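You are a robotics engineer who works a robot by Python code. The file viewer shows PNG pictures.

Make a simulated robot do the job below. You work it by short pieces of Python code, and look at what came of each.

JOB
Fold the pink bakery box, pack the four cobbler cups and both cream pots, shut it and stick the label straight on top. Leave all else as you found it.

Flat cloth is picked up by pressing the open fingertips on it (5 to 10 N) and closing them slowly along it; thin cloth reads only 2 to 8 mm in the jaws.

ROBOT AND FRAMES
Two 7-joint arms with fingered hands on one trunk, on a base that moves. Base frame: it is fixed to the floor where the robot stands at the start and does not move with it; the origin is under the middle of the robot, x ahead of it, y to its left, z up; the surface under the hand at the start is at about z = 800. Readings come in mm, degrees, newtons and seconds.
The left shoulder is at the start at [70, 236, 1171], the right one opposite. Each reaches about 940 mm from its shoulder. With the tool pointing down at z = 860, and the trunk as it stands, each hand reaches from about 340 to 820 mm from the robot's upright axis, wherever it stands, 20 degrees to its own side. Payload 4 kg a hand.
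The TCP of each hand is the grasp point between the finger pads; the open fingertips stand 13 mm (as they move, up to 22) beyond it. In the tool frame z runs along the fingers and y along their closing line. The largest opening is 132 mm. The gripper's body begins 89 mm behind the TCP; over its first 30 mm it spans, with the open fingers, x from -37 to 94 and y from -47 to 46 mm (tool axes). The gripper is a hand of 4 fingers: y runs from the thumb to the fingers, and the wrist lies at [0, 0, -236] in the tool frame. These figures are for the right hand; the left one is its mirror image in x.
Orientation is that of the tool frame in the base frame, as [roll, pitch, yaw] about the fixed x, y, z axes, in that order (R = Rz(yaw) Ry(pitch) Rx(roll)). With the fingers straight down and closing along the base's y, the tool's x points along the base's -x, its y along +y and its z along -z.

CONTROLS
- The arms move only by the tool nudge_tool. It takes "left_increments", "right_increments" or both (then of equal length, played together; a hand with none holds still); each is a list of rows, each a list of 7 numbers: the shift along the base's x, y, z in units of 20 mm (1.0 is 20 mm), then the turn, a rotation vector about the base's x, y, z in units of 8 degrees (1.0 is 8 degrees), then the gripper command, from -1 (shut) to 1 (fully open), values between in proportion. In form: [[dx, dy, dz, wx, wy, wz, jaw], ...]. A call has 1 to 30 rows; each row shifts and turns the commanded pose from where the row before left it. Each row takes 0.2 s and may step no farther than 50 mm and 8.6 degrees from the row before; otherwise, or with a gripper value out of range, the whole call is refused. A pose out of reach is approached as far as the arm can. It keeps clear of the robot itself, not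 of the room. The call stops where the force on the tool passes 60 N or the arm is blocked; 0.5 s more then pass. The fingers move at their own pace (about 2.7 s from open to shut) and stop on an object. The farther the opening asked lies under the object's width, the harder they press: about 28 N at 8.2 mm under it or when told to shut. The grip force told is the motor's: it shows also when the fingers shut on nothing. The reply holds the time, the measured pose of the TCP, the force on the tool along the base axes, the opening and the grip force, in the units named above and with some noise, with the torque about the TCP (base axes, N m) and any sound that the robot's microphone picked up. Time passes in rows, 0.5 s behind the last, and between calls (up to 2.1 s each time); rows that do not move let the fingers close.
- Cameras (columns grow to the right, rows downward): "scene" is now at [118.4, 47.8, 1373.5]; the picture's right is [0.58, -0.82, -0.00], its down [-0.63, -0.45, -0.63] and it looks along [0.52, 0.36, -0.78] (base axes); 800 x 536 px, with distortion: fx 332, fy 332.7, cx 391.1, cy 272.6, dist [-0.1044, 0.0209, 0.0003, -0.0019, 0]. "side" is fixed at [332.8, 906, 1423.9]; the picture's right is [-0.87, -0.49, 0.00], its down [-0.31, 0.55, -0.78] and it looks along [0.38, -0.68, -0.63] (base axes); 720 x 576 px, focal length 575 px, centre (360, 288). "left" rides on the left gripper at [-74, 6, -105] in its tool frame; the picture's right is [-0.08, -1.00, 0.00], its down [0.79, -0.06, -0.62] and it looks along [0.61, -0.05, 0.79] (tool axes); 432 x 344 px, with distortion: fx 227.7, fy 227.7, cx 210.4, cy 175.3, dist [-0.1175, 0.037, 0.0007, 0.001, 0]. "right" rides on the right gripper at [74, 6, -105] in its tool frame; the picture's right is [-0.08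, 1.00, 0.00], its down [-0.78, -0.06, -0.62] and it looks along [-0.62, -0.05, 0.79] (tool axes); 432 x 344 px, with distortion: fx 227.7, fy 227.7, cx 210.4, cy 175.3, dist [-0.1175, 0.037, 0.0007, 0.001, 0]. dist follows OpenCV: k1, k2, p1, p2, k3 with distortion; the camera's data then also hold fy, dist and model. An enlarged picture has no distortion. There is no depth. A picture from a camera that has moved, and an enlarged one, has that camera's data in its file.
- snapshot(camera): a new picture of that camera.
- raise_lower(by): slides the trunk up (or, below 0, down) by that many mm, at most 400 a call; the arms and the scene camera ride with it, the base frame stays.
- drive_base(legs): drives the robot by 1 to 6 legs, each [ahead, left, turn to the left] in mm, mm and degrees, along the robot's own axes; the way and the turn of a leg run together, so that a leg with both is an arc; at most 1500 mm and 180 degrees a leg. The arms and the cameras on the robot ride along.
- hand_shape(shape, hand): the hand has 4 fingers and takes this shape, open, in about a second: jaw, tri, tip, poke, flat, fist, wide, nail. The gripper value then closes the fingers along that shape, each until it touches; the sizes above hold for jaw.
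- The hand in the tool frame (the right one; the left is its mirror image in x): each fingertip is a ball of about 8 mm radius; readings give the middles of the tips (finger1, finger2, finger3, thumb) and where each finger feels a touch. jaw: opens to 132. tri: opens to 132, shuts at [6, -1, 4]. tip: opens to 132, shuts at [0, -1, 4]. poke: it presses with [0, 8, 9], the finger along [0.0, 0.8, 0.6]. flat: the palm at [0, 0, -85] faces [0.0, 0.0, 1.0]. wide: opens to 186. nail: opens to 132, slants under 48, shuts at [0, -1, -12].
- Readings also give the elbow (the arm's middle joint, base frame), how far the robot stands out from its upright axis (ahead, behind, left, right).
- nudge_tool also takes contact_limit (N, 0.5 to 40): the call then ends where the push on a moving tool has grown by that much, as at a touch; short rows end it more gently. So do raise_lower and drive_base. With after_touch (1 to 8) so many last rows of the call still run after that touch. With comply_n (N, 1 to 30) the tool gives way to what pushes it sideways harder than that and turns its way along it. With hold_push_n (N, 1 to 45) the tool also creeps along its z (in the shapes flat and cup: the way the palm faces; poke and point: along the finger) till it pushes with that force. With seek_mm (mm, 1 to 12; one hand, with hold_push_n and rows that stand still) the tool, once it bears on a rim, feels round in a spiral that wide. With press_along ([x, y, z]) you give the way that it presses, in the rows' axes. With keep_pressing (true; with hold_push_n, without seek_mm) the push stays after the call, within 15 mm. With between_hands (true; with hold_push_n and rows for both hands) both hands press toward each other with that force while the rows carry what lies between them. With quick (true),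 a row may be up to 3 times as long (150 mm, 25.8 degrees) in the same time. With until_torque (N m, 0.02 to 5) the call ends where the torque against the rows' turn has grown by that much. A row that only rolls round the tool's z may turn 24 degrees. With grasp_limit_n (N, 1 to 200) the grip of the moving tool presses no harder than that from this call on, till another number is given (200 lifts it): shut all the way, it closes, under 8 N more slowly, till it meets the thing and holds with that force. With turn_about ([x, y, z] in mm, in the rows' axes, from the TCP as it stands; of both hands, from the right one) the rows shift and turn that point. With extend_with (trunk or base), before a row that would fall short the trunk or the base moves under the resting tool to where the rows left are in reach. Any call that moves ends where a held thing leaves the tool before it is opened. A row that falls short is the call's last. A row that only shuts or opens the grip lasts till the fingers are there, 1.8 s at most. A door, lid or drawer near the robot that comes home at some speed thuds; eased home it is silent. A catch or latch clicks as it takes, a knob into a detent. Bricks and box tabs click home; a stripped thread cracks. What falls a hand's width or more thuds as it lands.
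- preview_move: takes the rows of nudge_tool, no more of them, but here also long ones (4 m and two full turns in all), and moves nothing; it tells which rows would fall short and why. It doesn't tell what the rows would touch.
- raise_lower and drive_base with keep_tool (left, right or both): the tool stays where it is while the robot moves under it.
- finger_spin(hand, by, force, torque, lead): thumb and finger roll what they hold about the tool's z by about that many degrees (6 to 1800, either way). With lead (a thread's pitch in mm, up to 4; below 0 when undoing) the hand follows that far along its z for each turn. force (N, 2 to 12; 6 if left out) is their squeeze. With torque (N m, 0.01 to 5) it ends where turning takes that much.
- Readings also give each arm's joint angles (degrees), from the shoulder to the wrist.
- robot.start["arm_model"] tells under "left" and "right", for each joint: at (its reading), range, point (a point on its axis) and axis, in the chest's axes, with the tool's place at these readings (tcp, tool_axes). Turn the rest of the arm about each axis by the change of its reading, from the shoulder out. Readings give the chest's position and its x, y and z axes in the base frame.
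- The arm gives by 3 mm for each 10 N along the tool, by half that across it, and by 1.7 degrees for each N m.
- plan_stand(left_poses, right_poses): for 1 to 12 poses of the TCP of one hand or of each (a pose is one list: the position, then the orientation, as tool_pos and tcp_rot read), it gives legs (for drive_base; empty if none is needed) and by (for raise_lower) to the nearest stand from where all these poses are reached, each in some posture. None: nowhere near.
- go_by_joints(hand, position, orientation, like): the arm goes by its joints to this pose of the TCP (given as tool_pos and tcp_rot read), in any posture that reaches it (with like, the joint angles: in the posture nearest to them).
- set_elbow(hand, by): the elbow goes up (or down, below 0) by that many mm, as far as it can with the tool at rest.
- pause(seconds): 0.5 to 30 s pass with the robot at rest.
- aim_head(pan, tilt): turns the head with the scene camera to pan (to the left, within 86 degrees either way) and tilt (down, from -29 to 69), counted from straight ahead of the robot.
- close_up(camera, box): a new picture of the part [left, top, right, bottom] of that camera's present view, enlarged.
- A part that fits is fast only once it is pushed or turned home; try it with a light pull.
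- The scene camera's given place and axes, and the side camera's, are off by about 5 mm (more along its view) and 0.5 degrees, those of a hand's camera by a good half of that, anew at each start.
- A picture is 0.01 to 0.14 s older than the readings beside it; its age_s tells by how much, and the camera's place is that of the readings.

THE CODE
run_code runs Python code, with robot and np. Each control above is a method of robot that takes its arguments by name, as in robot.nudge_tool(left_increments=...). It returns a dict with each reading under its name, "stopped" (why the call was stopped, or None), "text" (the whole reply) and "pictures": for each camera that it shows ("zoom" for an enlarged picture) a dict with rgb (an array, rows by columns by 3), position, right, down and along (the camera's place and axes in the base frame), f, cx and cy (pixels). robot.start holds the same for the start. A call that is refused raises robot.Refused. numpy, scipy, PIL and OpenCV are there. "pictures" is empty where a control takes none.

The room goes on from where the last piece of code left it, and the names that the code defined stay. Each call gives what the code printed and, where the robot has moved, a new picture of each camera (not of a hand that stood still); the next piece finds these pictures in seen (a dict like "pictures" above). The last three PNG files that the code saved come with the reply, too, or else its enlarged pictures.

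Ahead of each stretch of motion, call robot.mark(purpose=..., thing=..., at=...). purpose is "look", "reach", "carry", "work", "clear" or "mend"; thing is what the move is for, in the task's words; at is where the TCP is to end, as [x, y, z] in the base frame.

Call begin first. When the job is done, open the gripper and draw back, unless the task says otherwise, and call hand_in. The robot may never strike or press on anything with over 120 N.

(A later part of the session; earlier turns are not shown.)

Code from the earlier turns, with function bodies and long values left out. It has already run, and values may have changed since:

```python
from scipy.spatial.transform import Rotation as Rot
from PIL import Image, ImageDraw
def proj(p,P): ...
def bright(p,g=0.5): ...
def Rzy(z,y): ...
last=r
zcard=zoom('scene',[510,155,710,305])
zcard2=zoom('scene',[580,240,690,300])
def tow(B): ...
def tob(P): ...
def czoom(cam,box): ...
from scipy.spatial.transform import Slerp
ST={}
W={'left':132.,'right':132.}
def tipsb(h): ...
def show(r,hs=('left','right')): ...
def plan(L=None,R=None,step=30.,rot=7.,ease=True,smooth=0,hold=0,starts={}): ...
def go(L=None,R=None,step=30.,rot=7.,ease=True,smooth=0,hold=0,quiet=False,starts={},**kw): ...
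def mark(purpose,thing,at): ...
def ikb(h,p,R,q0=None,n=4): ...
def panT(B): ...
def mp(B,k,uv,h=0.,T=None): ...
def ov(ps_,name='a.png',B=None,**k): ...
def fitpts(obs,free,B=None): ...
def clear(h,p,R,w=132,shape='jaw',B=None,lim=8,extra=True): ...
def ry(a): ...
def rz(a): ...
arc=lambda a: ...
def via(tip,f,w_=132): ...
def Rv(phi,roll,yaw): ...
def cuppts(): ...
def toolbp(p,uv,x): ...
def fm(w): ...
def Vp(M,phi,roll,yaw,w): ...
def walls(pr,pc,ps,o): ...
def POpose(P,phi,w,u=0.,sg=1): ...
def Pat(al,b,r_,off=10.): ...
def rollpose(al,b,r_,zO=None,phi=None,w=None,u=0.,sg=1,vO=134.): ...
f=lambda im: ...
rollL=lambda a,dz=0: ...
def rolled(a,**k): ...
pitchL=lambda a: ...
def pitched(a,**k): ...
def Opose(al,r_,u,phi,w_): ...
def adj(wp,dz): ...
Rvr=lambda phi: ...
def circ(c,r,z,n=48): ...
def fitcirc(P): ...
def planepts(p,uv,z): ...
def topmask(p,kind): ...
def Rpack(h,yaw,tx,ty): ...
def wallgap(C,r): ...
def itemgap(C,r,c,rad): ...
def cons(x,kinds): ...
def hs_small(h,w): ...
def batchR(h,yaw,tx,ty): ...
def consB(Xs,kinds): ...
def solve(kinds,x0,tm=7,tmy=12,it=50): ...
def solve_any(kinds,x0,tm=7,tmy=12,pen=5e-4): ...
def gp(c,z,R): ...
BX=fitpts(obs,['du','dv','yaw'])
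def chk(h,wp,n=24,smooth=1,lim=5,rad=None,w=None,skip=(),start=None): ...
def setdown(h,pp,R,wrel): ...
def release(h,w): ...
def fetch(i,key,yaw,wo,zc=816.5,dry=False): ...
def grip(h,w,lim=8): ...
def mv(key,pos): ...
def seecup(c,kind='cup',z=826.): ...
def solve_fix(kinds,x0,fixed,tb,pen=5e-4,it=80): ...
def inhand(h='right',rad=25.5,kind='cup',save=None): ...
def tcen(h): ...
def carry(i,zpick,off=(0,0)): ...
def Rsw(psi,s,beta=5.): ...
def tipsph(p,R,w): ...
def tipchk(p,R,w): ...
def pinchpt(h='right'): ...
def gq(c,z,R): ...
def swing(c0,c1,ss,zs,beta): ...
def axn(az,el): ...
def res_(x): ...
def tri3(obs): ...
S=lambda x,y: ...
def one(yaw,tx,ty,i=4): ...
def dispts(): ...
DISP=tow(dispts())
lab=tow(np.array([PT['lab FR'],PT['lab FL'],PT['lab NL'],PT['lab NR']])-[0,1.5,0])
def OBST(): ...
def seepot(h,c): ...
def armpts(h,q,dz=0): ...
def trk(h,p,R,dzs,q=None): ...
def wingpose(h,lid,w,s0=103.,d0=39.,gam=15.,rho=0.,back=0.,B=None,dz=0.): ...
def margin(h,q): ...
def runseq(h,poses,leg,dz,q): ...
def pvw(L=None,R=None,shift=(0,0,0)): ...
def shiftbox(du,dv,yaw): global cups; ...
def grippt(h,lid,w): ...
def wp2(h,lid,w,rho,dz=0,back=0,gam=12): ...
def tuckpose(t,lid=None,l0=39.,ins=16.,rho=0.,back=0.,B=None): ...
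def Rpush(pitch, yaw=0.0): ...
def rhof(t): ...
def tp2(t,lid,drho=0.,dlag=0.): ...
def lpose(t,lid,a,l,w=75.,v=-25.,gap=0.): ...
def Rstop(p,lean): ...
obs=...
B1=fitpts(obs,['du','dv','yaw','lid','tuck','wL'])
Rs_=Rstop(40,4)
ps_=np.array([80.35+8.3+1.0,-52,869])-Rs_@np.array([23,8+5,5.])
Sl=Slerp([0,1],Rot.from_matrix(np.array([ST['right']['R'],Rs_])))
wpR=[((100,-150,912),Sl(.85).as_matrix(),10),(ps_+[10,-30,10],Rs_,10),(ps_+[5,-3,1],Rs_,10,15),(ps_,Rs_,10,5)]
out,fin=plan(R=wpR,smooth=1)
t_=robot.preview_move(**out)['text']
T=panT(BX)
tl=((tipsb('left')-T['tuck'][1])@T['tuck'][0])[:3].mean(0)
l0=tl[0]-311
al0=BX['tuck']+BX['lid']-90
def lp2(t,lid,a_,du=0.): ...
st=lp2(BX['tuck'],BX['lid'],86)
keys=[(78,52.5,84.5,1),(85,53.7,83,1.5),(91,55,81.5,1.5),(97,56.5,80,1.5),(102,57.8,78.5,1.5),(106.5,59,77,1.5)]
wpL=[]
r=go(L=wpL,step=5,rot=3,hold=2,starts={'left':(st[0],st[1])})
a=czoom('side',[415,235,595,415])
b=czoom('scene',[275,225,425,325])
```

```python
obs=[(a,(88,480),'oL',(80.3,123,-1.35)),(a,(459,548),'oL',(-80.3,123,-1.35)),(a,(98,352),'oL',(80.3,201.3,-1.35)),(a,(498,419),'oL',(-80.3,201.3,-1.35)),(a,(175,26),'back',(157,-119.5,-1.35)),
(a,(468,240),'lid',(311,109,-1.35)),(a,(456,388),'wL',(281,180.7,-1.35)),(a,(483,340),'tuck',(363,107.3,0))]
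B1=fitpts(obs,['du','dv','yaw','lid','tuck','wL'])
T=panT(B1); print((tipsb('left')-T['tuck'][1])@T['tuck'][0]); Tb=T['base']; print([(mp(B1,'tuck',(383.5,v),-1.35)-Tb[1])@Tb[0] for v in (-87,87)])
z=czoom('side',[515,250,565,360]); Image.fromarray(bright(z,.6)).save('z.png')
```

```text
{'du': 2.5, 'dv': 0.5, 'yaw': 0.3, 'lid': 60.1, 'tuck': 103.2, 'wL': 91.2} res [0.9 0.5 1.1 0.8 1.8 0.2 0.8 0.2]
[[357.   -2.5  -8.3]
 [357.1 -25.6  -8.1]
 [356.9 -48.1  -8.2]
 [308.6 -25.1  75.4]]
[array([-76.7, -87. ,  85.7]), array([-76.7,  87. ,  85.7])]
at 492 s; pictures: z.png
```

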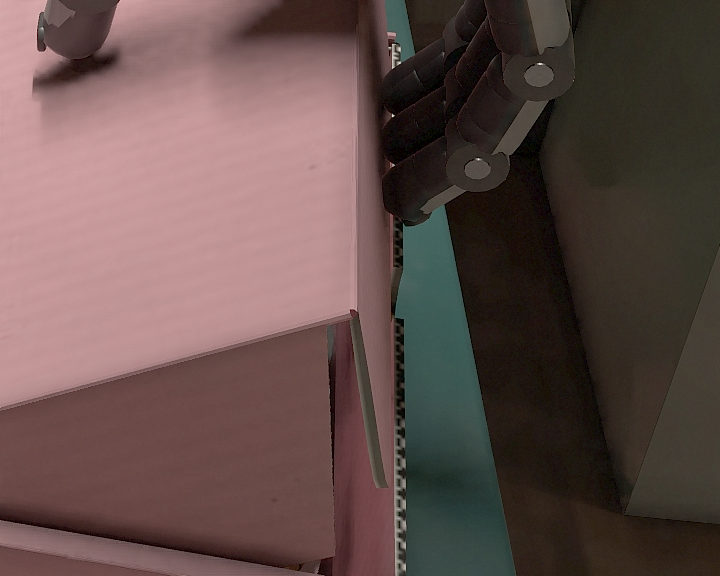

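```python
BX.update(lid=B1['lid'],tuck=B1['tuck'],du=0); shiftbox(B1['du'],B1['dv'],B1['yaw'])
T=panT(BX); tl=((tipsb('left')-T['tuck'][1])@T['tuck'][0])[:3].mean(0); l0=tl[0]-311
def lp3(t,lid,a_):
    return lpose(t,lid,a_,l0,w=80,v=-25)
st=lp3(BX['tuck'],BX['lid'],77); wpL=[]
for k in [(107.5,60.3,76.5),(106.8,62,75.5),(105.3,64,74.5),(103.5,66.5,73.5),(101.5,68.5,72.5)]:
    p,R,Bm=lp3(*k); wpL.append((p,R,None)); print(k,p,'tip',mp(Bm,'tuck',(383.5,0),-1.35),clear('left',p,R,80,B=Bm,lim=14,extra=False))
mark('work','lid of the box, tuck going in',wpL[-1][0])
r=go(L=wpL,step=4,rot=3,starts={'left':(st[0],st[1])},contact_limit=5); show(r,['right'])
BX.update(tuck=101.5,lid=68.5)
a=czoom('side',[415,235,595,415]); b=czoom('scene',[275,225,425,325]); Image.fromarray(bright(a,.7)).save('a.png'); ov([a,b],'o.png')
```

```text
(107.5, 60.3, 76.5) [-28.1 -25.  928. ] tip [-71.4   0.  884.3] ['lid:thd 10o', 'tuck:f-23d -0o']
(106.8, 62, 75.5) [-29.9 -25.  924.5] tip [-72.4   0.  880. ] ['lid:thd 9o', 'tuck:f-23d -0o']
(105.3, 64, 74.5) [-32.2 -25.  920.3] tip [-74.2   0.  875.1] ['lid:thd 8o', 'tuck:f-23d -0o']
(103.5, 66.5, 73.5) [-34.8 -25.  914.8] tip [-76.1   0.  868.8] ['front:f-23d 8o', 'lid:thd 6o', 'tuck:f-23d 0o']
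(101.5, 68.5, 72.5) [-37.2 -25.  910.6] tip [-78.2   0.  863.9] ['front:f-23d 4o', 'lid:thd 5o', 'tuck:f-23d 0o']
left: p[-35.3 -24.8 908.9] z[ 30.  -0. -95.] y[-95.   1. -30.] F[-2.1 -0.6  3.5] T[ -6. -61.  10.] w80.2 gf0.1 q[ 108.   26. -118.  110.  -63.   -9.  -11.]
    tips [[-79.6, -2.0, 890.2], [-79.5, -25.1, 889.9], [-79.6, -47.6, 890.1], [14.5, -25.1, 920.3]]
  t 493.7 stopped: None ['left_touch: [[-23.0, 42.1, 8.2], [0.5, 41.7, 8.6], [23.0, 41.4, 9.2], [-0.5, -46.0, 8.9]]', 'right_touch: [[29.5, 16.2, 3.3], -, -, -]', "left joints allow a turn about the tool's z of: [170.0, -190.0]"]
right: p[111.1 -63.2 861.6] z[ -5.  77. -64.] y[-4. 64. 77.] F[1.5 0.5 0.4] T[ 13.  48. -30.] w9.7 gf0.0 q[  83.    7. -121.   42.  -14.   49.   69.]
    tips [[86.9, -51.8, 868.9], [110.4, -50.8, 868.8], [133.2, -48.8, 868.7], [111.7, -69.9, 847.5]]
  t 493.7 stopped: None ['left_touch: [[-23.0, 42.1, 8.2], [0.5, 41.7, 8.6], [23.0, 41.4, 9.2], [-0.5, -46.0, 8.9]]', 'right_touch: [[29.5, 16.2, 3.3], -, -, -]', "left joints allow a turn about the tool's z of: [170.0, -190.0]"]
at 494 s; pictures: scene, left, side, a.png, o.png
```

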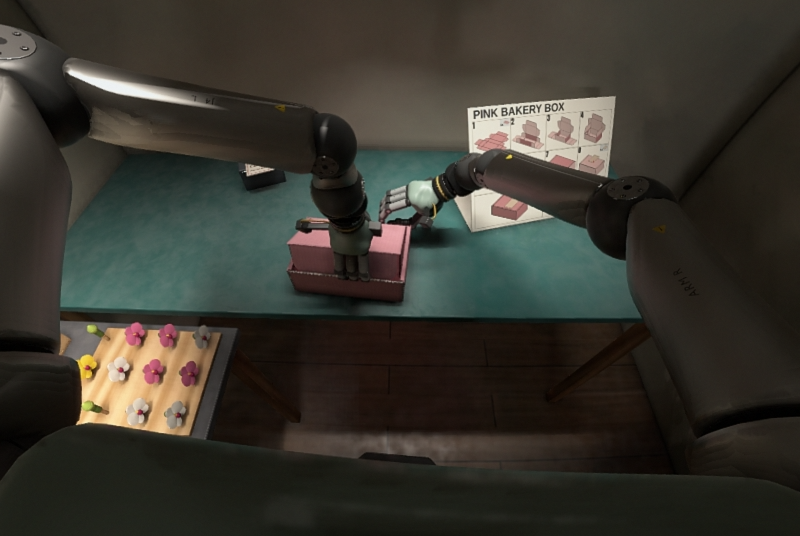

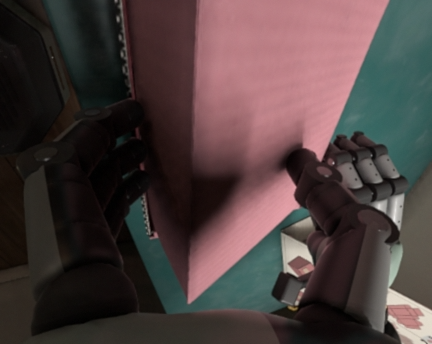

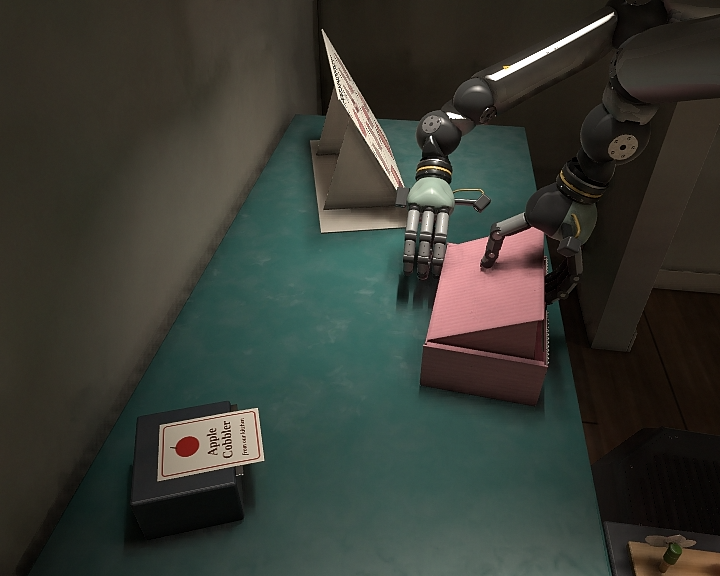

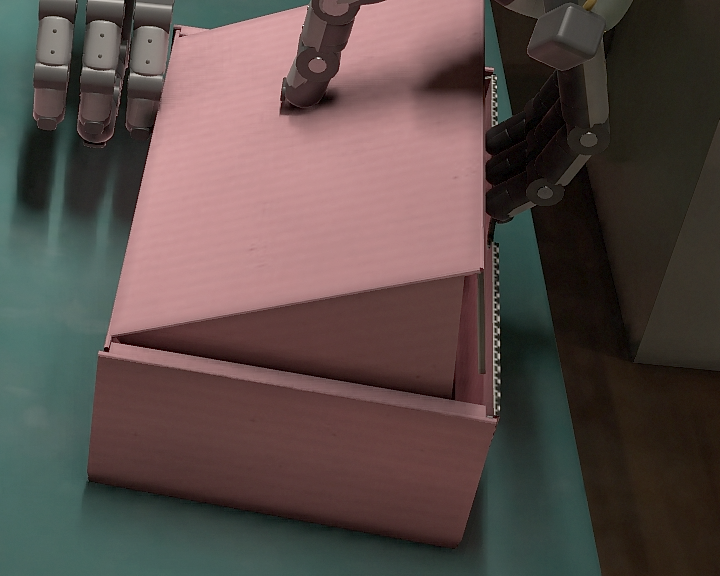

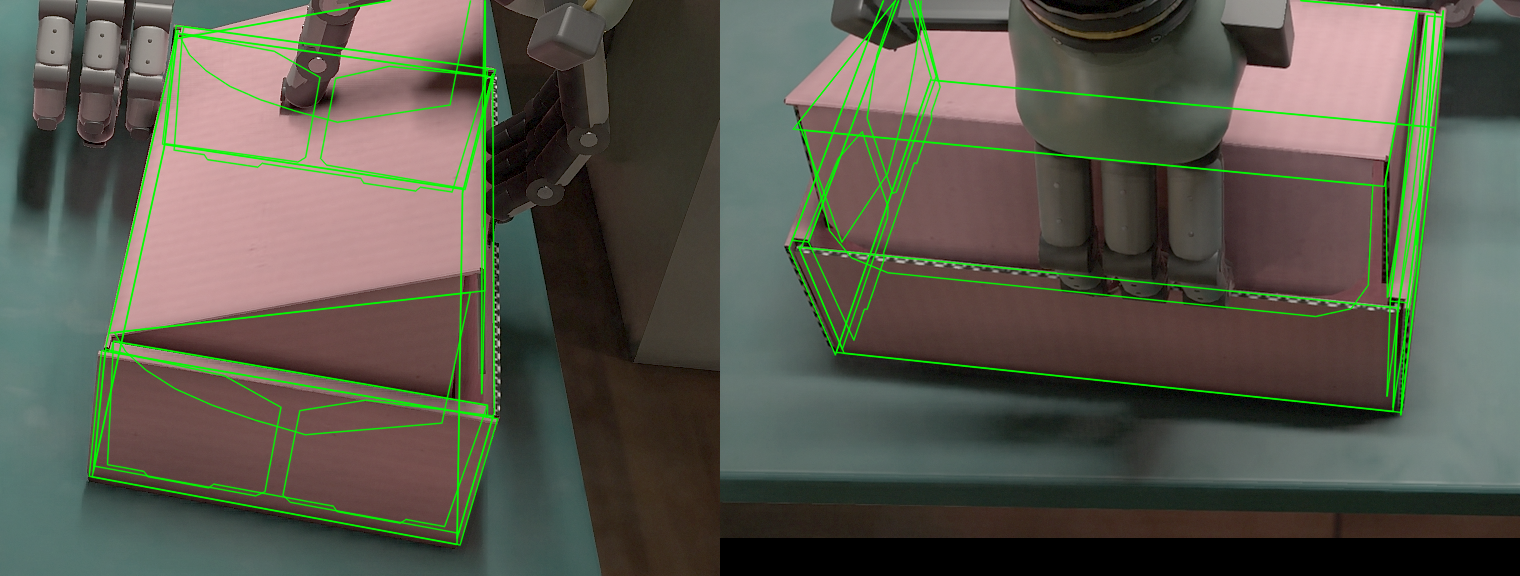

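```python
obs=[(a,(88,480),'oL',(80.3,123,-1.35)),(a,(459,548),'oL',(-80.3,123,-1.35)),(a,(98,352),'oL',(80.3,201.3,-1.35)),(a,(498,419),'oL',(-80.3,201.3,-1.35)),(a,(175,26),'back',(157,-119.5,-1.35)),
(a,(480,270),'lid',(311,109,-1.35)),(a,(482,370),'tuck',(363,107.3,0))]
B1=fitpts(obs,['lid','tuck']); BX.update(B1); print(mp(BX,'tuck',(383.5,0),-1.35))
th0=tipsb('left')[3]; H=np.array([79,0,878.6]); thl=ST['left']['tips'][3].copy(); lid0=BX['lid']
def thp(lid,a_):
    R=Rpush(a_); c=H+ry(-(lid-lid0))@(th0-H); return c-R@thl,R,dict(BX,lid=lid,tuck=float(np.interp(lid,[64,70,80,90],[103,100.5,96,89])))
st=thp(lid0,72.5); wpL=[]
for k in [(68,77),(72,80.5),(77,83),(82,84),(87,84)]:
    p,R,Bm=thp(*k); wpL.append((p,R,None)); print(k,p,p+R@[0,48,5],clear('left',p,R,80,B=Bm,lim=14,extra=False))
print(clear('left',*thp(93,84)[:2],80,B=dict(BX,lid=91,tuck=89),lim=14,extra=False))
```

```text
{'lid': 66.2, 'tuck': 102.4} res [0.9 0.5 1.1 0.8 1.8 0.6 0.6]
[-77.6   0.  870. ]
(68, 77) [-37.4 -25.1 910.9] [-83.  -25.1 895.2] ['front:f-23d 8o', 'lid:thd 1o', 'tuck:f-23d 2o']
(72, 80.5) [-40.3 -25.1 909.3] [-86.8 -25.1 896.4] ['front:f-23d 10o', 'lid:thd 1o', 'tuck:f-23d 5o']
(77, 83) [-43.2 -25.1 905.4] [-90.3 -25.1 894.6] ['front:f-23d 10o', 'lid:thd 1o', 'tuck:f-23d 8o']
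(82, 84) [-45.5 -25.1 900. ] [-92.7 -25.1 890. ] ['front:f-23d 8o', 'lid:thd 1o', 'tuck:f-23d 9o']
(87, 84) [-47.2 -25.1 893.5] [-94.4 -25.1 883.5] ['front:f-23d 7o', 'lid:thd 1o', 'tuck:f-23d 10o']
['front:f-23d 7o', 'lid:thd -1o', 'tuck:f-23d 11o']
at 494 s; pictures: none, as the robot has not moved
```

```python
mark('work','lid of the box, pressing it shut',wpL[-1][0])
r=go(L=wpL,step=5,rot=3,hold=2,starts={'left':(st[0],st[1])},contact_limit=14); show(r,['right'])
BX.update(tuck=92,lid=85)
a=czoom('side',[415,235,595,415]); b=czoom('scene',[275,225,425,325]); Image.fromarray(bright(a,.7)).save('a.png'); ov([a,b],'o.png')
```

```text
left: p[-46.1 -26.  893.5] z[ 12.  -0. -99.] y[-99.   0. -12.] F[ 2.4 -1.1  5.2] T[   0. -301.  -20.] w79.8 gf0.1 q[ 106.   24. -117.  102.  -65.    3.  -16.]
    tips [[-93.2, -3.3, 883.4], [-93.1, -26.4, 883.2], [-93.1, -48.9, 883.4], [3.1, -26.6, 895.8]]
  t 495.9 stopped: None ['left_mean force: [1.97, -0.32, 5.37]', 'left_touch: [-, -, -, [-1.2, -52.3, 13.3]]', 'right_mean force: [-0.07, -0.15, 0.67]', "left joints allow a turn about the tool's z of: [170.0, -190.0]"]
right: p[111.  -63.4 861.3] z[ -5.  77. -64.] y[-4. 64. 77.] F[0.8 0.3 0.1] T[-32.  -2. -30.] w9.7 gf0.0 q[  83.    7. -121.   42.  -14.   49.   69.]
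    tips [[86.9, -52.0, 868.6], [110.4, -51.0, 868.5], [133.2, -48.9, 868.4], [111.6, -70.1, 847.2]]
  t 495.9 stopped: None ['left_mean force: [1.97, -0.32, 5.37]', 'left_touch: [-, -, -, [-1.2, -52.3, 13.3]]', 'right_mean force: [-0.07, -0.15, 0.67]', "left joints allow a turn about the tool's z of: [170.0, -190.0]"]
at 496 s; pictures: scene, left, side, a.png, o.png
```

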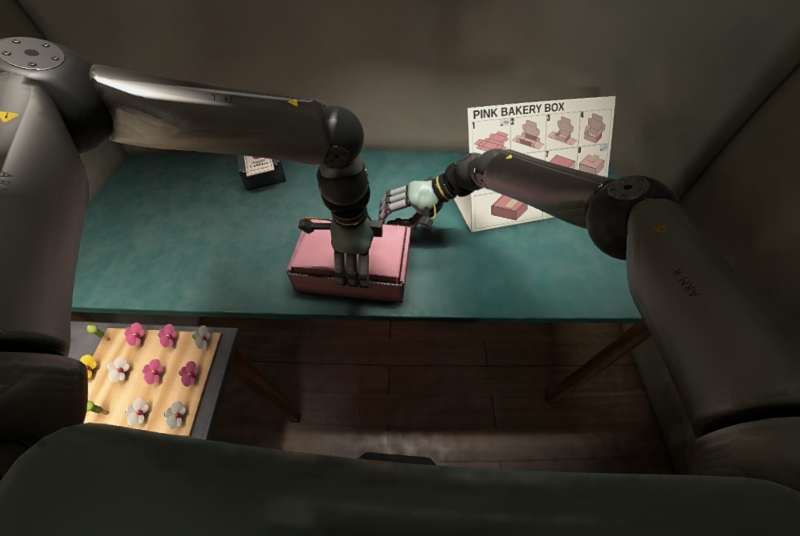

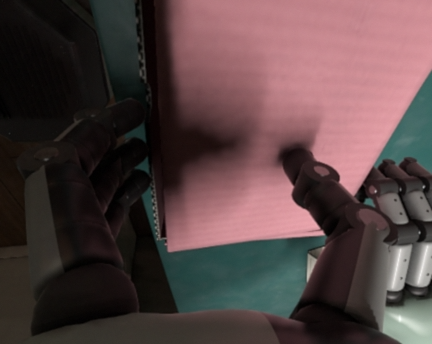

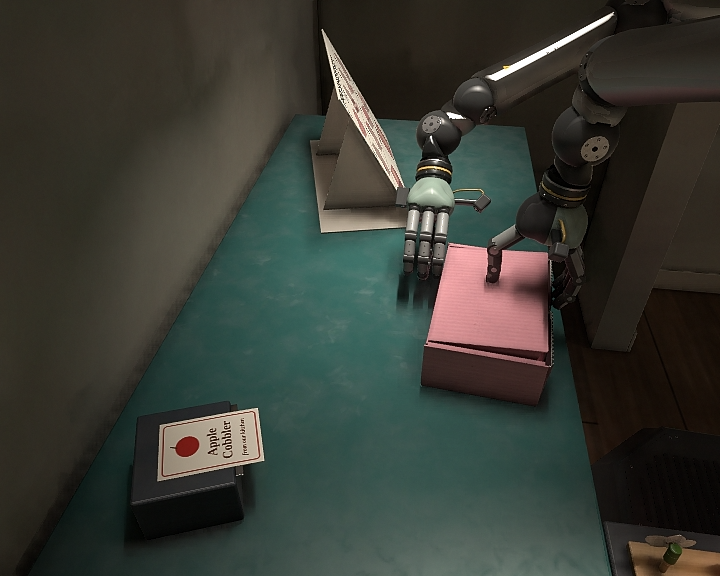

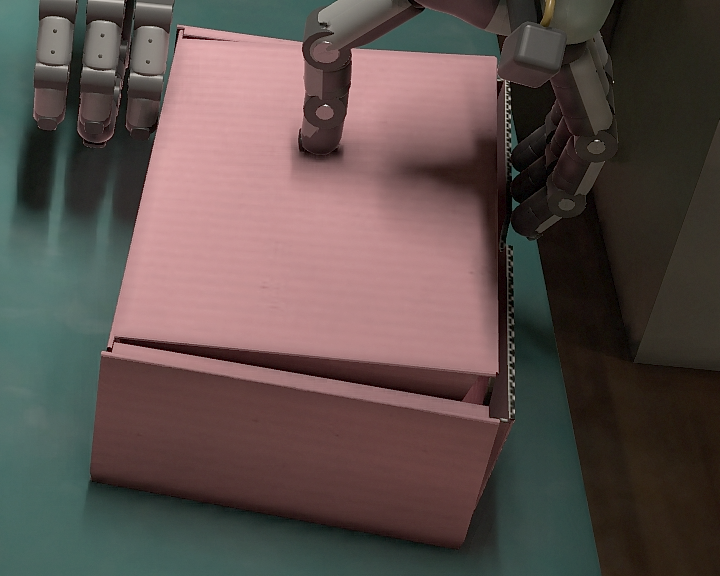

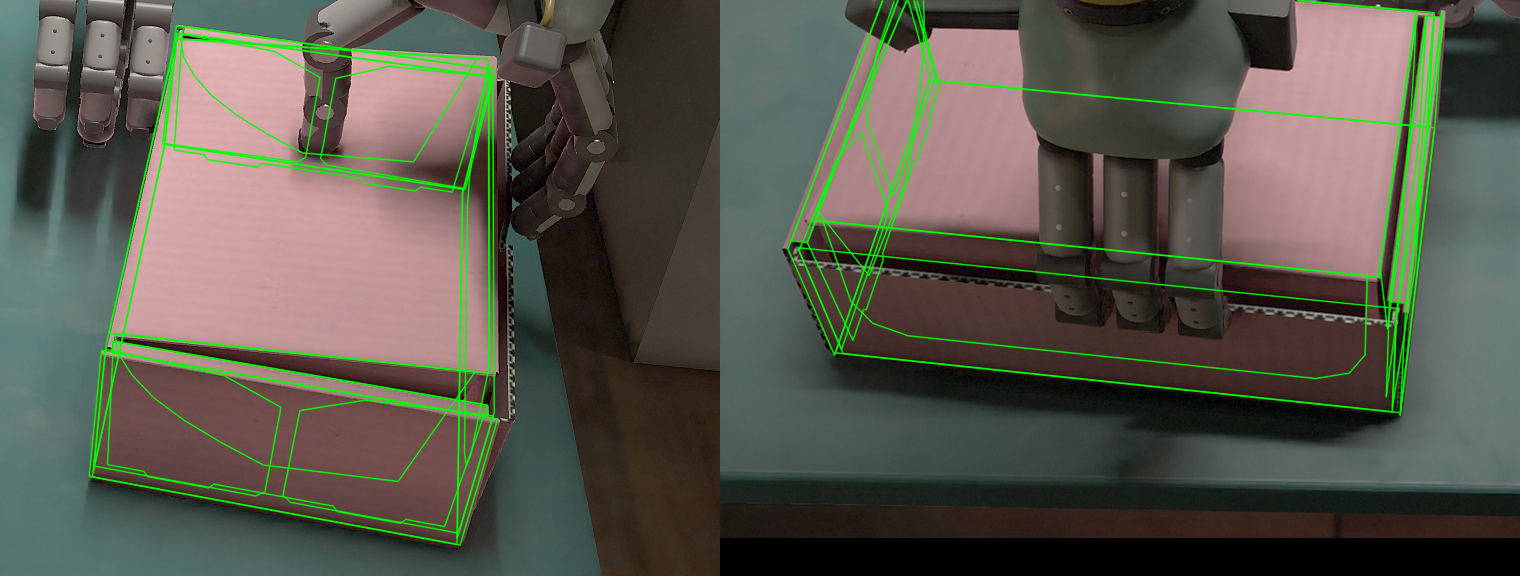

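```python
obs=[(a,(90,480),'oL',(80.3,123,-1.35)),(a,(461,548),'oL',(-80.3,123,-1.35)),(a,(101,352),'oL',(80.3,201.3,-1.35)),(a,(500,420),'oL',(-80.3,201.3,-1.35)),(a,(178,26),'back',(157,-119.5,-1.35)),
(a,(497,374),'lid',(311,109,-1.35)),(a,(515,420),'front',(-157,119.5,-1.35))]
B1=fitpts(obs,['du','dv','yaw','lid','front']); print(mp(B1,'front',(-157,-25),-1.35),mp(B1,'lid',(311,-25),-1.35))
z=czoom('side',[500,320,580,410]); Image.fromarray(bright(z,.5)).save('z.png')
```

```text
{'du': -1.3, 'dv': 0.2, 'yaw': -0.2, 'lid': 86.3, 'front': 85.4} res [0.7 0.3 0.8 0.9 2.  2.8 1.1]
[-88.  -24.5 878.2] [-75.9 -24.5 889.9]
at 496 s; pictures: z.png
```

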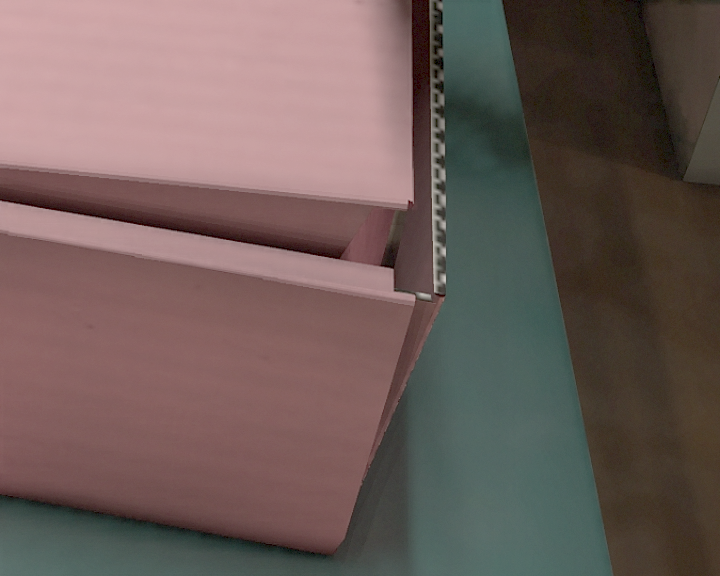

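```python
BX.update(B1)
p0,R0=ST['left']['p'],ST['left']['R']
mark('work','lid of the box, pressing it shut',p0+[-3,0,-8])
W['left']=86.
r=go(L=[(p0+[-3,0,-2],R0,86),(p0+[-3.4,0,-8],R0,86)],step=2.5,hold=2,contact_limit=5); show(r,['right'])
a=czoom('side',[415,235,595,415]); Image.fromarray(bright(a,.7)).save('a.png')
```

```text
left: p[-50.2 -26.2 886. ] z[ 12.  -0. -99.] y[-99.   0. -12.] F[-0.2 -0.   5.2] T[  30. -268.   10.] w84.7 gf0.0 q[ 105.   24. -118.  103.  -64.    2.  -15.]
    tips [[-98.9, -3.1, 874.3], [-100.7, -26.5, 874.8], [-100.0, -49.9, 875.5], [1.8, -26.6, 889.4]]
  t 497.5 stopped: None ['left_mean force: [0.12, -0.1, 4.75]', 'left_touch: [-, -, -, [0.4, -57.8, 13.5]]', 'right_mean force: [0.14, -0.45, 0.46]', "left joints allow a turn about the tool's z of: [170.0, -190.0]"]
right: p[110.8 -63.3 861.4] z[ -5.  77. -64.] y[-4. 64. 77.] F[-0.1 -0.9 -0.1] T[  2. -32. -40.] w9.7 gf0.1 q[  83.    7. -121.   42.  -14.   49.   69.]
    tips [[86.7, -51.9, 868.7], [110.2, -50.8, 868.6], [133.0, -48.8, 868.5], [111.5, -69.9, 847.3]]
  t 497.5 stopped: None ['left_mean force: [0.12, -0.1, 4.75]', 'left_touch: [-, -, -, [0.4, -57.8, 13.5]]', 'right_mean force: [0.14, -0.45, 0.46]', "left joints allow a turn about the tool's z of: [170.0, -190.0]"]
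at 498 s; pictures: scene, left, side, a.png
```

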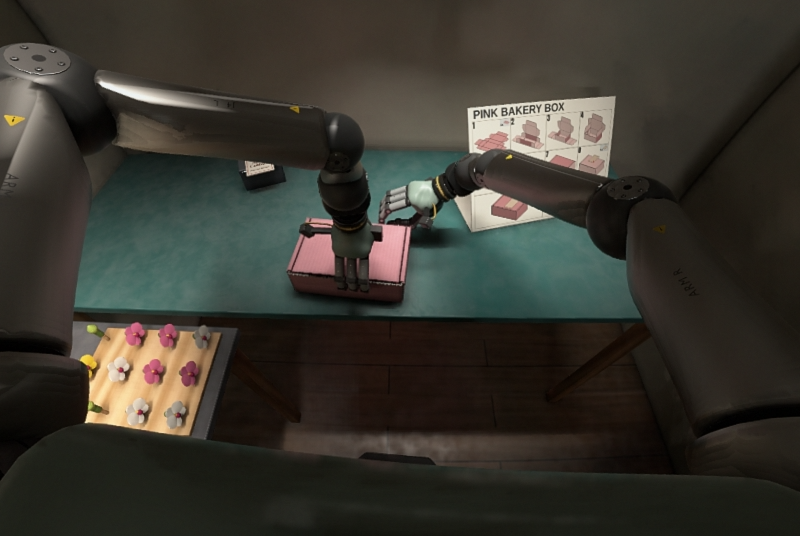

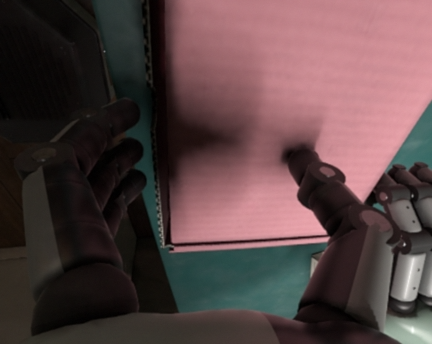

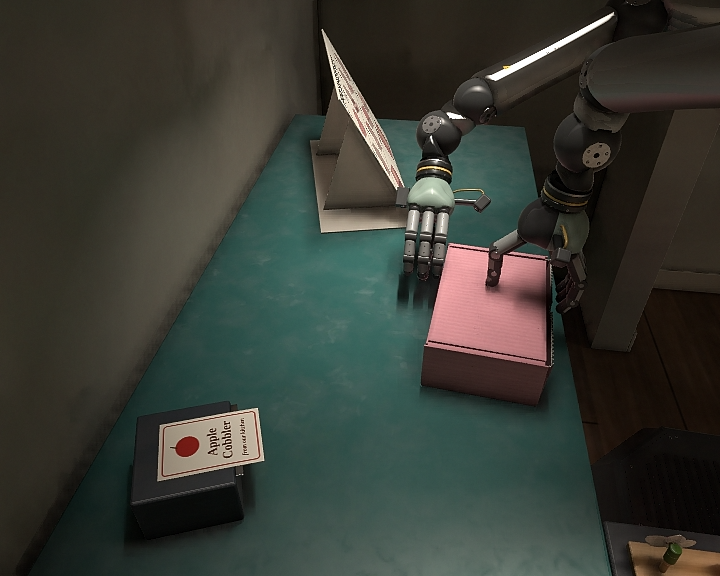

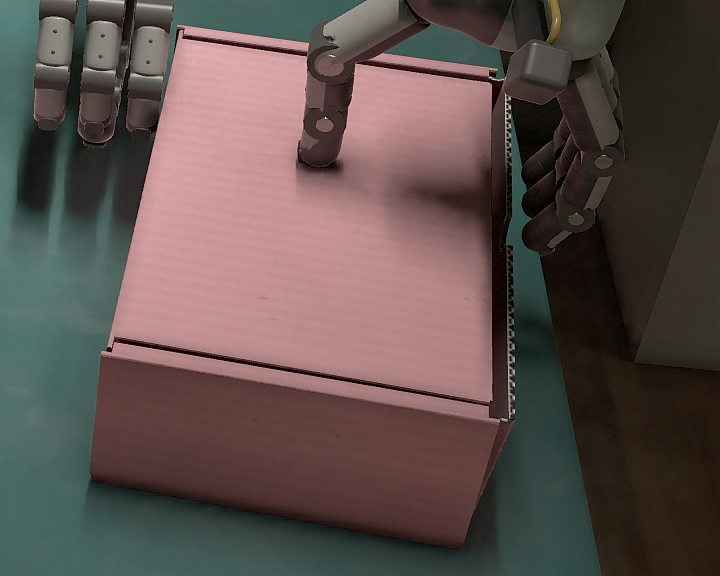

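```python
p0,R0=ST['left']['p'],ST['left']['R']
mark('work','front wall of the box, pushing it upright',p0+[7,0,-1])
W['left']=73.
r=go(L=[(p0+[7.0,0,-1.2],R0,73)],step=2.5,hold=2,contact_limit=7); show(r,['right'])
a=czoom('side',[415,235,595,415]); Image.fromarray(bright(a,.7)).save('a.png')
```

```text
left: p[-46.9 -25.3 886.9] z[ 13.  -0. -99.] y[-99.   0. -13.] F[-5.2 -0.   3. ] T[  21. -224.  -70.] w57.8 gf3.8 q[ 105.   24. -118.  102.  -64.    2.  -16.]
    tips [[-81.4, -2.4, 877.6], [-85.1, -25.4, 876.1], [-85.5, -48.5, 875.8], [-9.7, -25.0, 888.5]]
  t 499.5 stopped: stopped in row 6 (left hand): the force on the tool changed by as much as was asked; the commanded pose now lies on the row's line, as far along as the tool got ['left_mean force: [-4.79, -1.68, 7.07]', 'left_touch: [[-19.1, 31.6, 8.4], [-0.2, 32.7, 6.2], [23.5, 33.2, 5.8], [0.5, -41.9, 14.6]]', 'right_mean force: [1.52, 0.21, 0.02]', 'right_touch: [[29.6, 16.9, 1.4], -, -, -]', "left joints allow a turn about the tool's z of: [170.0, -190.0]", "stopped in row 6 (left hand): the force on the tool changed by as much as was asked; the commanded pose now lies on the row's line, as far along as the tool got"]
right: p[112.2 -63.  862.7] z[ -5.  76. -64.] y[-4. 64. 77.] F[ 2.2  0.5 -1.5] T[  5.  19. -30.] w10.4 gf0.2 q[  83.    7. -121.   42.  -14.   49.   69.]
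    tips [[88.2, -52.5, 869.6], [111.5, -50.6, 869.9], [134.4, -48.6, 869.9], [112.8, -69.7, 848.6]]
  t 499.5 stopped: stopped in row 6 (left hand): the force on the tool changed by as much as was asked; the commanded pose now lies on the row's line, as far along as the tool got ['left_mean force: [-4.79, -1.68, 7.07]', 'left_touch: [[-19.1, 31.6, 8.4], [-0.2, 32.7, 6.2], [23.5, 33.2, 5.8], [0.5, -41.9, 14.6]]', 'right_mean force: [1.52, 0.21, 0.02]', 'right_touch: [[29.6, 16.9, 1.4], -, -, -]', "left joints allow a turn about the tool's z of: [170.0, -190.0]", "stopped in row 6 (left hand): the force on the tool changed by as much as was asked; the commanded pose now lies on the row's line, as far along as the tool got"]
at 499 s; pictures: scene, left, side, a.png
```

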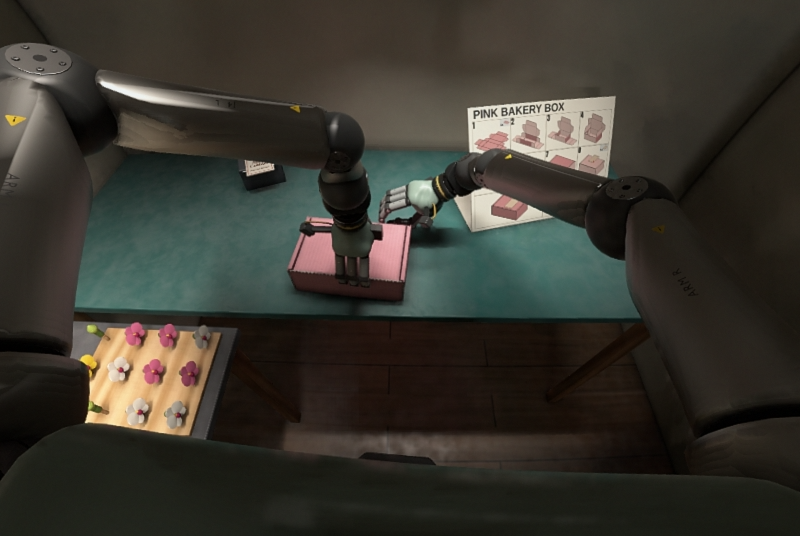

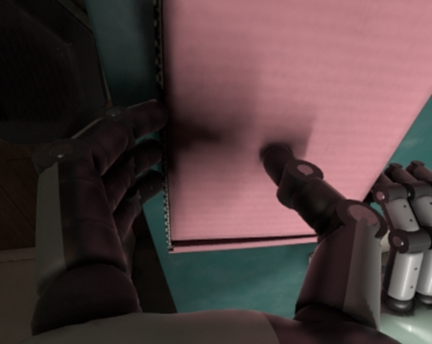

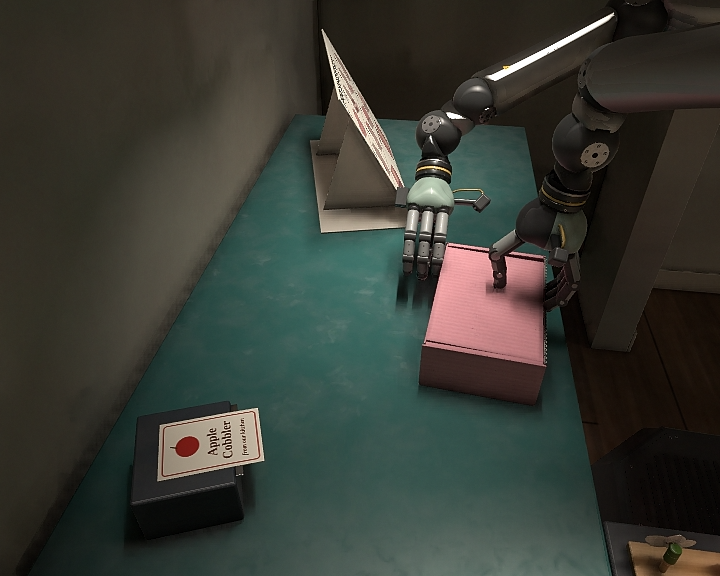

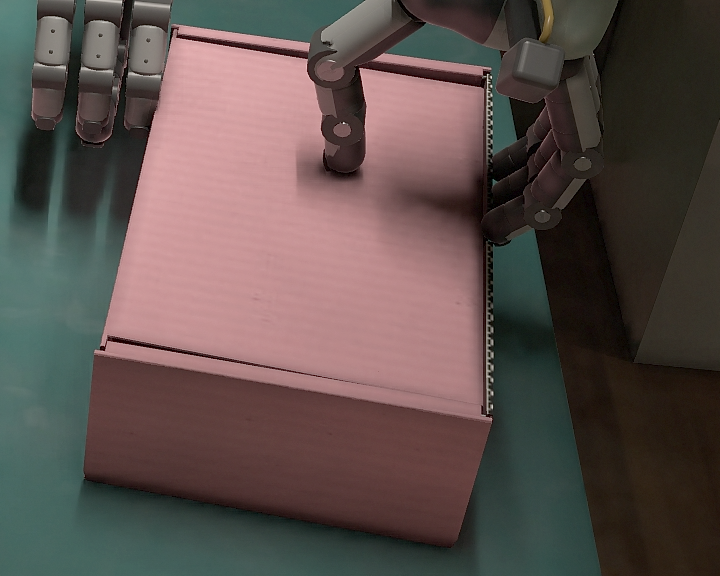

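```python
zl=czoom('side',[115,385,285,545]); Image.fromarray(bright(zl,.6)).save('a.png')
zs=czoom('scene',[220,130,310,200]); Image.fromarray(bright(zs,.6)).save('b.png')
z2=czoom('side',[195,395,285,490]); Image.fromarray(bright(z2,.5)).save('c.png')
print(tob(lab)); print(len(DISP),tob(DISP).min(0),tob(DISP).max(0)); print(proj(zl,lab))
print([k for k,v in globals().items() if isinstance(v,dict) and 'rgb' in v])
```

```text
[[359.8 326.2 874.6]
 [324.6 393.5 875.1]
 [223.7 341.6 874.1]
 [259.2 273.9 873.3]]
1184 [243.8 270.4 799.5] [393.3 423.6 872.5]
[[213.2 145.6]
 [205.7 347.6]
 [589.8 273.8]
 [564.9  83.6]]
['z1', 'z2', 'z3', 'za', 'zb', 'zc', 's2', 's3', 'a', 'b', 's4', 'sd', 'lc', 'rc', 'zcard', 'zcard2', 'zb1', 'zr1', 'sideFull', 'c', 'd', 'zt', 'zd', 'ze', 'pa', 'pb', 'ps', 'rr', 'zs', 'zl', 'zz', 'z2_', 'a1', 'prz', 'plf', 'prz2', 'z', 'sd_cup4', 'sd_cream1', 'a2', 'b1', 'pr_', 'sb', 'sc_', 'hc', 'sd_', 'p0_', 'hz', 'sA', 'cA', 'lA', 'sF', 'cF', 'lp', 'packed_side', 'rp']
at 499 s; pictures: a.png, b.png, c.png
```

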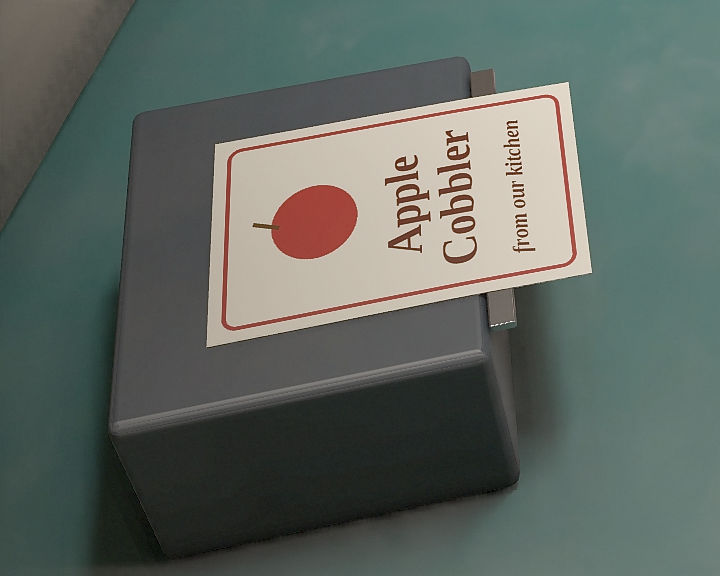

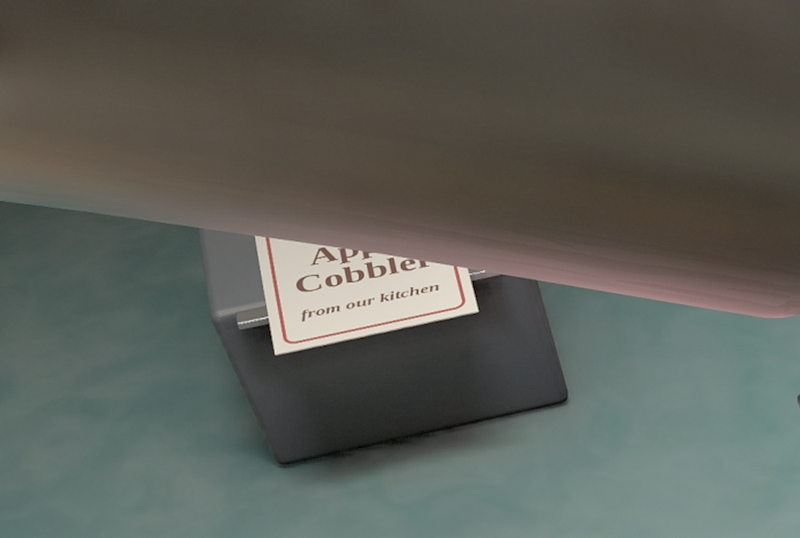

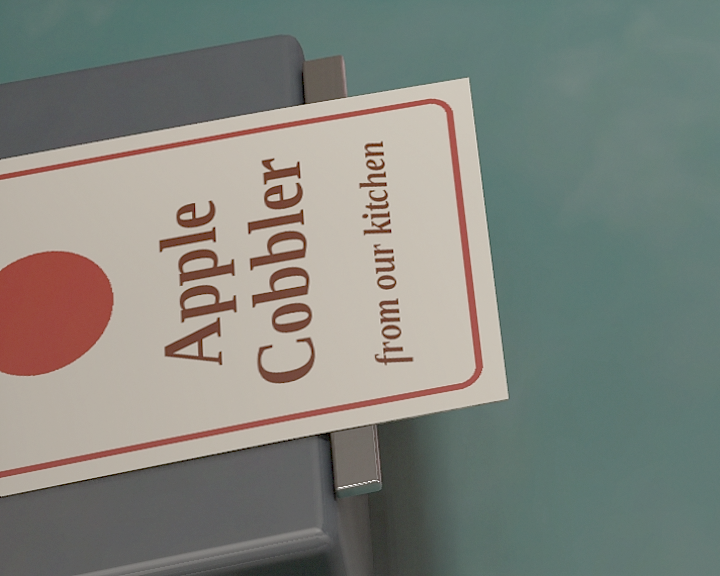

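```python
NL,e1=tri3([(zl,(592.5,273)),(zs,(274,355))]); NR,e2=tri3([(zl,(569,82)),(zs,(479,312))]); print(NL,e1,NR,e2,np.linalg.norm(NL-NR))
for zz_ in (872,874,876):
    Q=tob(planepts(zl,[(215,144),(206.5,347),(592.5,273),(569,82)],zz_)); print(zz_,Q[:,:2].round(1).tolist(),np.linalg.norm(Q-np.roll(Q,1,0),axis=1))
bl,e=tri3([(zl,(515,323)),(zs,(238,324))]); br,e3=tri3([(zl,(494,69)),(zs,(485,271))]); print('bar',bl,e,br,e3)
dl,e=tri3([(zl,(519,486)),(zs,(282,465))]); print('disp foot',dl,e)
Image.fromarray(bright(zcard,.7)).save('a.png'); Image.fromarray(bright(zcard2,.7)).save('b.png')
```

```text
[223.4 340.4 872.9] [0.1, 0.1] [258.4 272.4 872.5] [0.1, 0.1] 76.54863101859789
872 [[361.1, 323.8], [326.2, 391.7], [223.8, 339.8], [258.7, 272.0]] [114.8  76.3 114.8  76.3]
874 [[359.9, 325.1], [325.1, 392.7], [223.1, 341.1], [257.8, 273.4]] [114.4  76.1 114.3  76. ]
876 [[358.7, 326.4], [324.0, 393.7], [222.4, 342.3], [257.0, 274.9]] [114.   75.8 113.9  75.7]
bar [240.1 361.9 872.1] [0.1, 0.1] [282.2 276.6 875.2] [1.7, 1.7]
disp foot [244.2 373.9 798.4] [0.7, 0.7]
at 499 s; pictures: a.png, b.png
```

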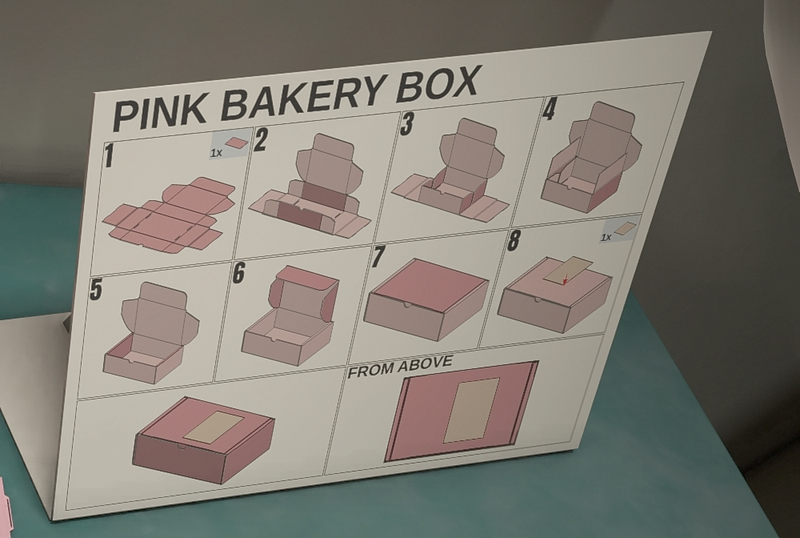

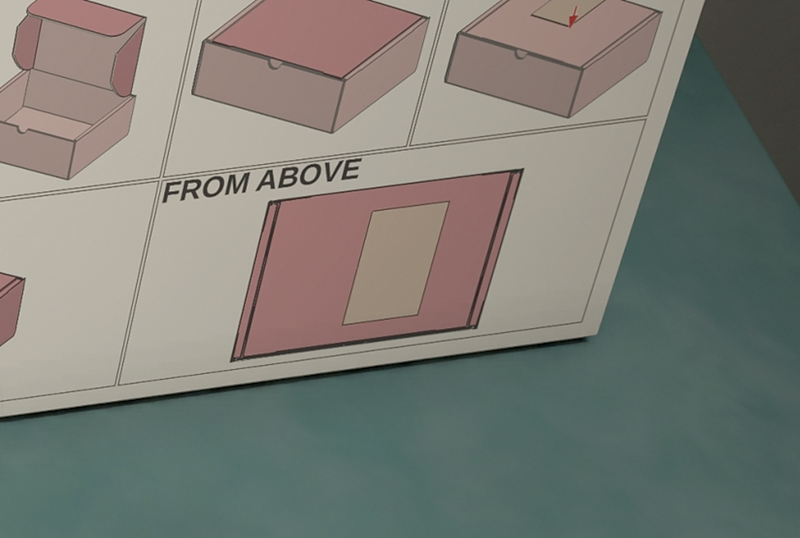

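```python
Q=tob(planepts(zl,[(215,144),(206.5,347),(592.5,273),(569,82)],872.8)); lab=tow(Q)
N0=(Q[2]+Q[3])/2; aL=(Q[0]+Q[1])/2-N0; LL=np.linalg.norm(aL); aL/=LL; hd=np.degrees(np.arctan2(aL[1],aL[0])); print(N0,aL*100,LL,hd)
def Rfw(h,pt):
    a_=np.radians(pt); return rz(h)@Rzy((np.cos(a_),0,-np.sin(a_)),(np.sin(a_),0,np.cos(a_)))
cP=np.array([0,-1.7,3.5])
for pt in (5,10,15):
  for dl in (0,-8):
    R=Rfw(hd+dl,pt); p=N0+aL*12-R@cP
    e,q=ikb('left',p,R,ST['left']['q']); print('pick',pt,dl,p,round(e,1),q.round(),clear('left',p,R,30,lim=25))
for pt in (20,25):
  for dl in (0,-8):
    R=Rfw(dl,pt); p=np.array([57.3-102.5*np.cos(np.radians(pt)),-19.5,879.3+102.5*np.sin(np.radians(pt))])-R@cP
    e,q=ikb('left',p,R,ST['left']['q']); print('lay',pt,dl,p,round(e,1),q.round(),clear('left',p,R,2,B=dict(BX,lid=91.5,front=90,tuck=88),lim=25))
print([ (j['range']) for j in robot.start['arm_model']['left']['joints']] if 'joints' in robot.start['arm_model']['left'] else robot.start['arm_model']['left'])
print(last['clock'],ST['left']['p'],ST['left']['w'])
```

```text
[240.9 306.4 872.8] [89.2 45.2  0. ] 114.62776391630145 26.841548648778794
pick 5 0 [248.6 310.3 874.8] 0.0 [ 40.  21. -40.  43.  33. -13.  44.] ['table:thp 15', 'label:thd 14', 'disp:thd 14']
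pick 5 -8 [248.5 310.8 874.8] 0.0 [ 38.  26. -41.  47.  25.  -9.  47.] ['table:thp 15', 'label:thd 14', 'disp:thd 14']
pick 10 0 [248.8 310.4 875.1] 0.0 [ 42.  26. -49.  48.  29. -24.  52.] ['table:thp 20', 'label:thd 14', 'disp:thd 16']
pick 10 -8 [248.6 310.8 875.1] 0.0 [ 39.  29. -41.  52.  20. -16.  49.] ['table:thp 20', 'label:thd 14', 'disp:thd 16']
pick 15 0 [249.  310.5 875.3] 0.0 [ 43.  28. -47.  53.  23. -30.  52.] ['table:thp 25', 'label:thd 13', 'disp:thd 18']
pick 15 -8 [248.8 310.9 875.3] 0.0 [ 40.  31. -42.  56.  15. -22.  51.] ['table:thp 25', 'label:thd 13', 'disp:f+23d 18']
lay 20 0 [-41.7 -19.5 917.2] 0.0 [ -5.  17. -42. 127.  48. -42. -10.] ['front:tht 3o', 'lid:tht 9o', 'tuck:tht 9o']
lay 20 -8 [-41.7 -19.1 917.2] 0.0 [  3.  35. -49. 128.  39. -45.  13.] ['front:tht 3o', 'lid:tht 9o', 'tuck:tht 9o']
lay 25 0 [-38.1 -19.5 925.6] 0.0 [ -2.  14. -41. 128.  52. -51. -17.] ['front:thp 14o', 'lid:tht 20o', 'tuck:tht 20o']
lay 25 -8 [-38.  -19.2 925.6] 0.0 [  8.  37. -50. 130.  36. -56.  17.] ['front:thp 14o', 'lid:thp 20o', 'tuck:thp 20o']
{'at': [1.12, 127.88, -4.6, 129.73, -61.55, 26.27, -135.5], 'range': [[-66.0, 170.0], [-23.0, 147.0], [-147.0, 147.0], [2.0, 144.0], [-84.0, 84.0], [-115.0, 115.0], [-172.0, 172.0]], 'point': [[66.4, 160.2, 0.8], [66.4, 233.4, 0.9], [65.0, 315.5, 65.0], [92.9, 508.7, 213.4], [330.1, 398.2, 108.4], [354.9, 423.2, 38.2], [355.1, 423.3, -16.8]], 'axis': [[0.0, -1.0, -0.0018], [0.9997, 0.0, 0.0226], [0.0139, -0.7882, -0.6153], [-0.0625, 0.6135, -0.7873], [-0.6272, -0.6377, -0.4472], [-0.7123, 0.7018, -0.0018], [-0.0048, -0.0023, 1.0]], 'slides': [False, False, False, False, False, False, False], 'tcp': [356.0, 423.7, -198.1], 'tool_axes': [[-1.0, 0.0013, -0.0048], [0.0013, 1.0, 0.0024], [0.0048, 0.0023, -1.0]]}
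499.5 [-46.9 -25.3 886.9] 57.8
at 499 s; pictures: none, as the robot has not moved
```

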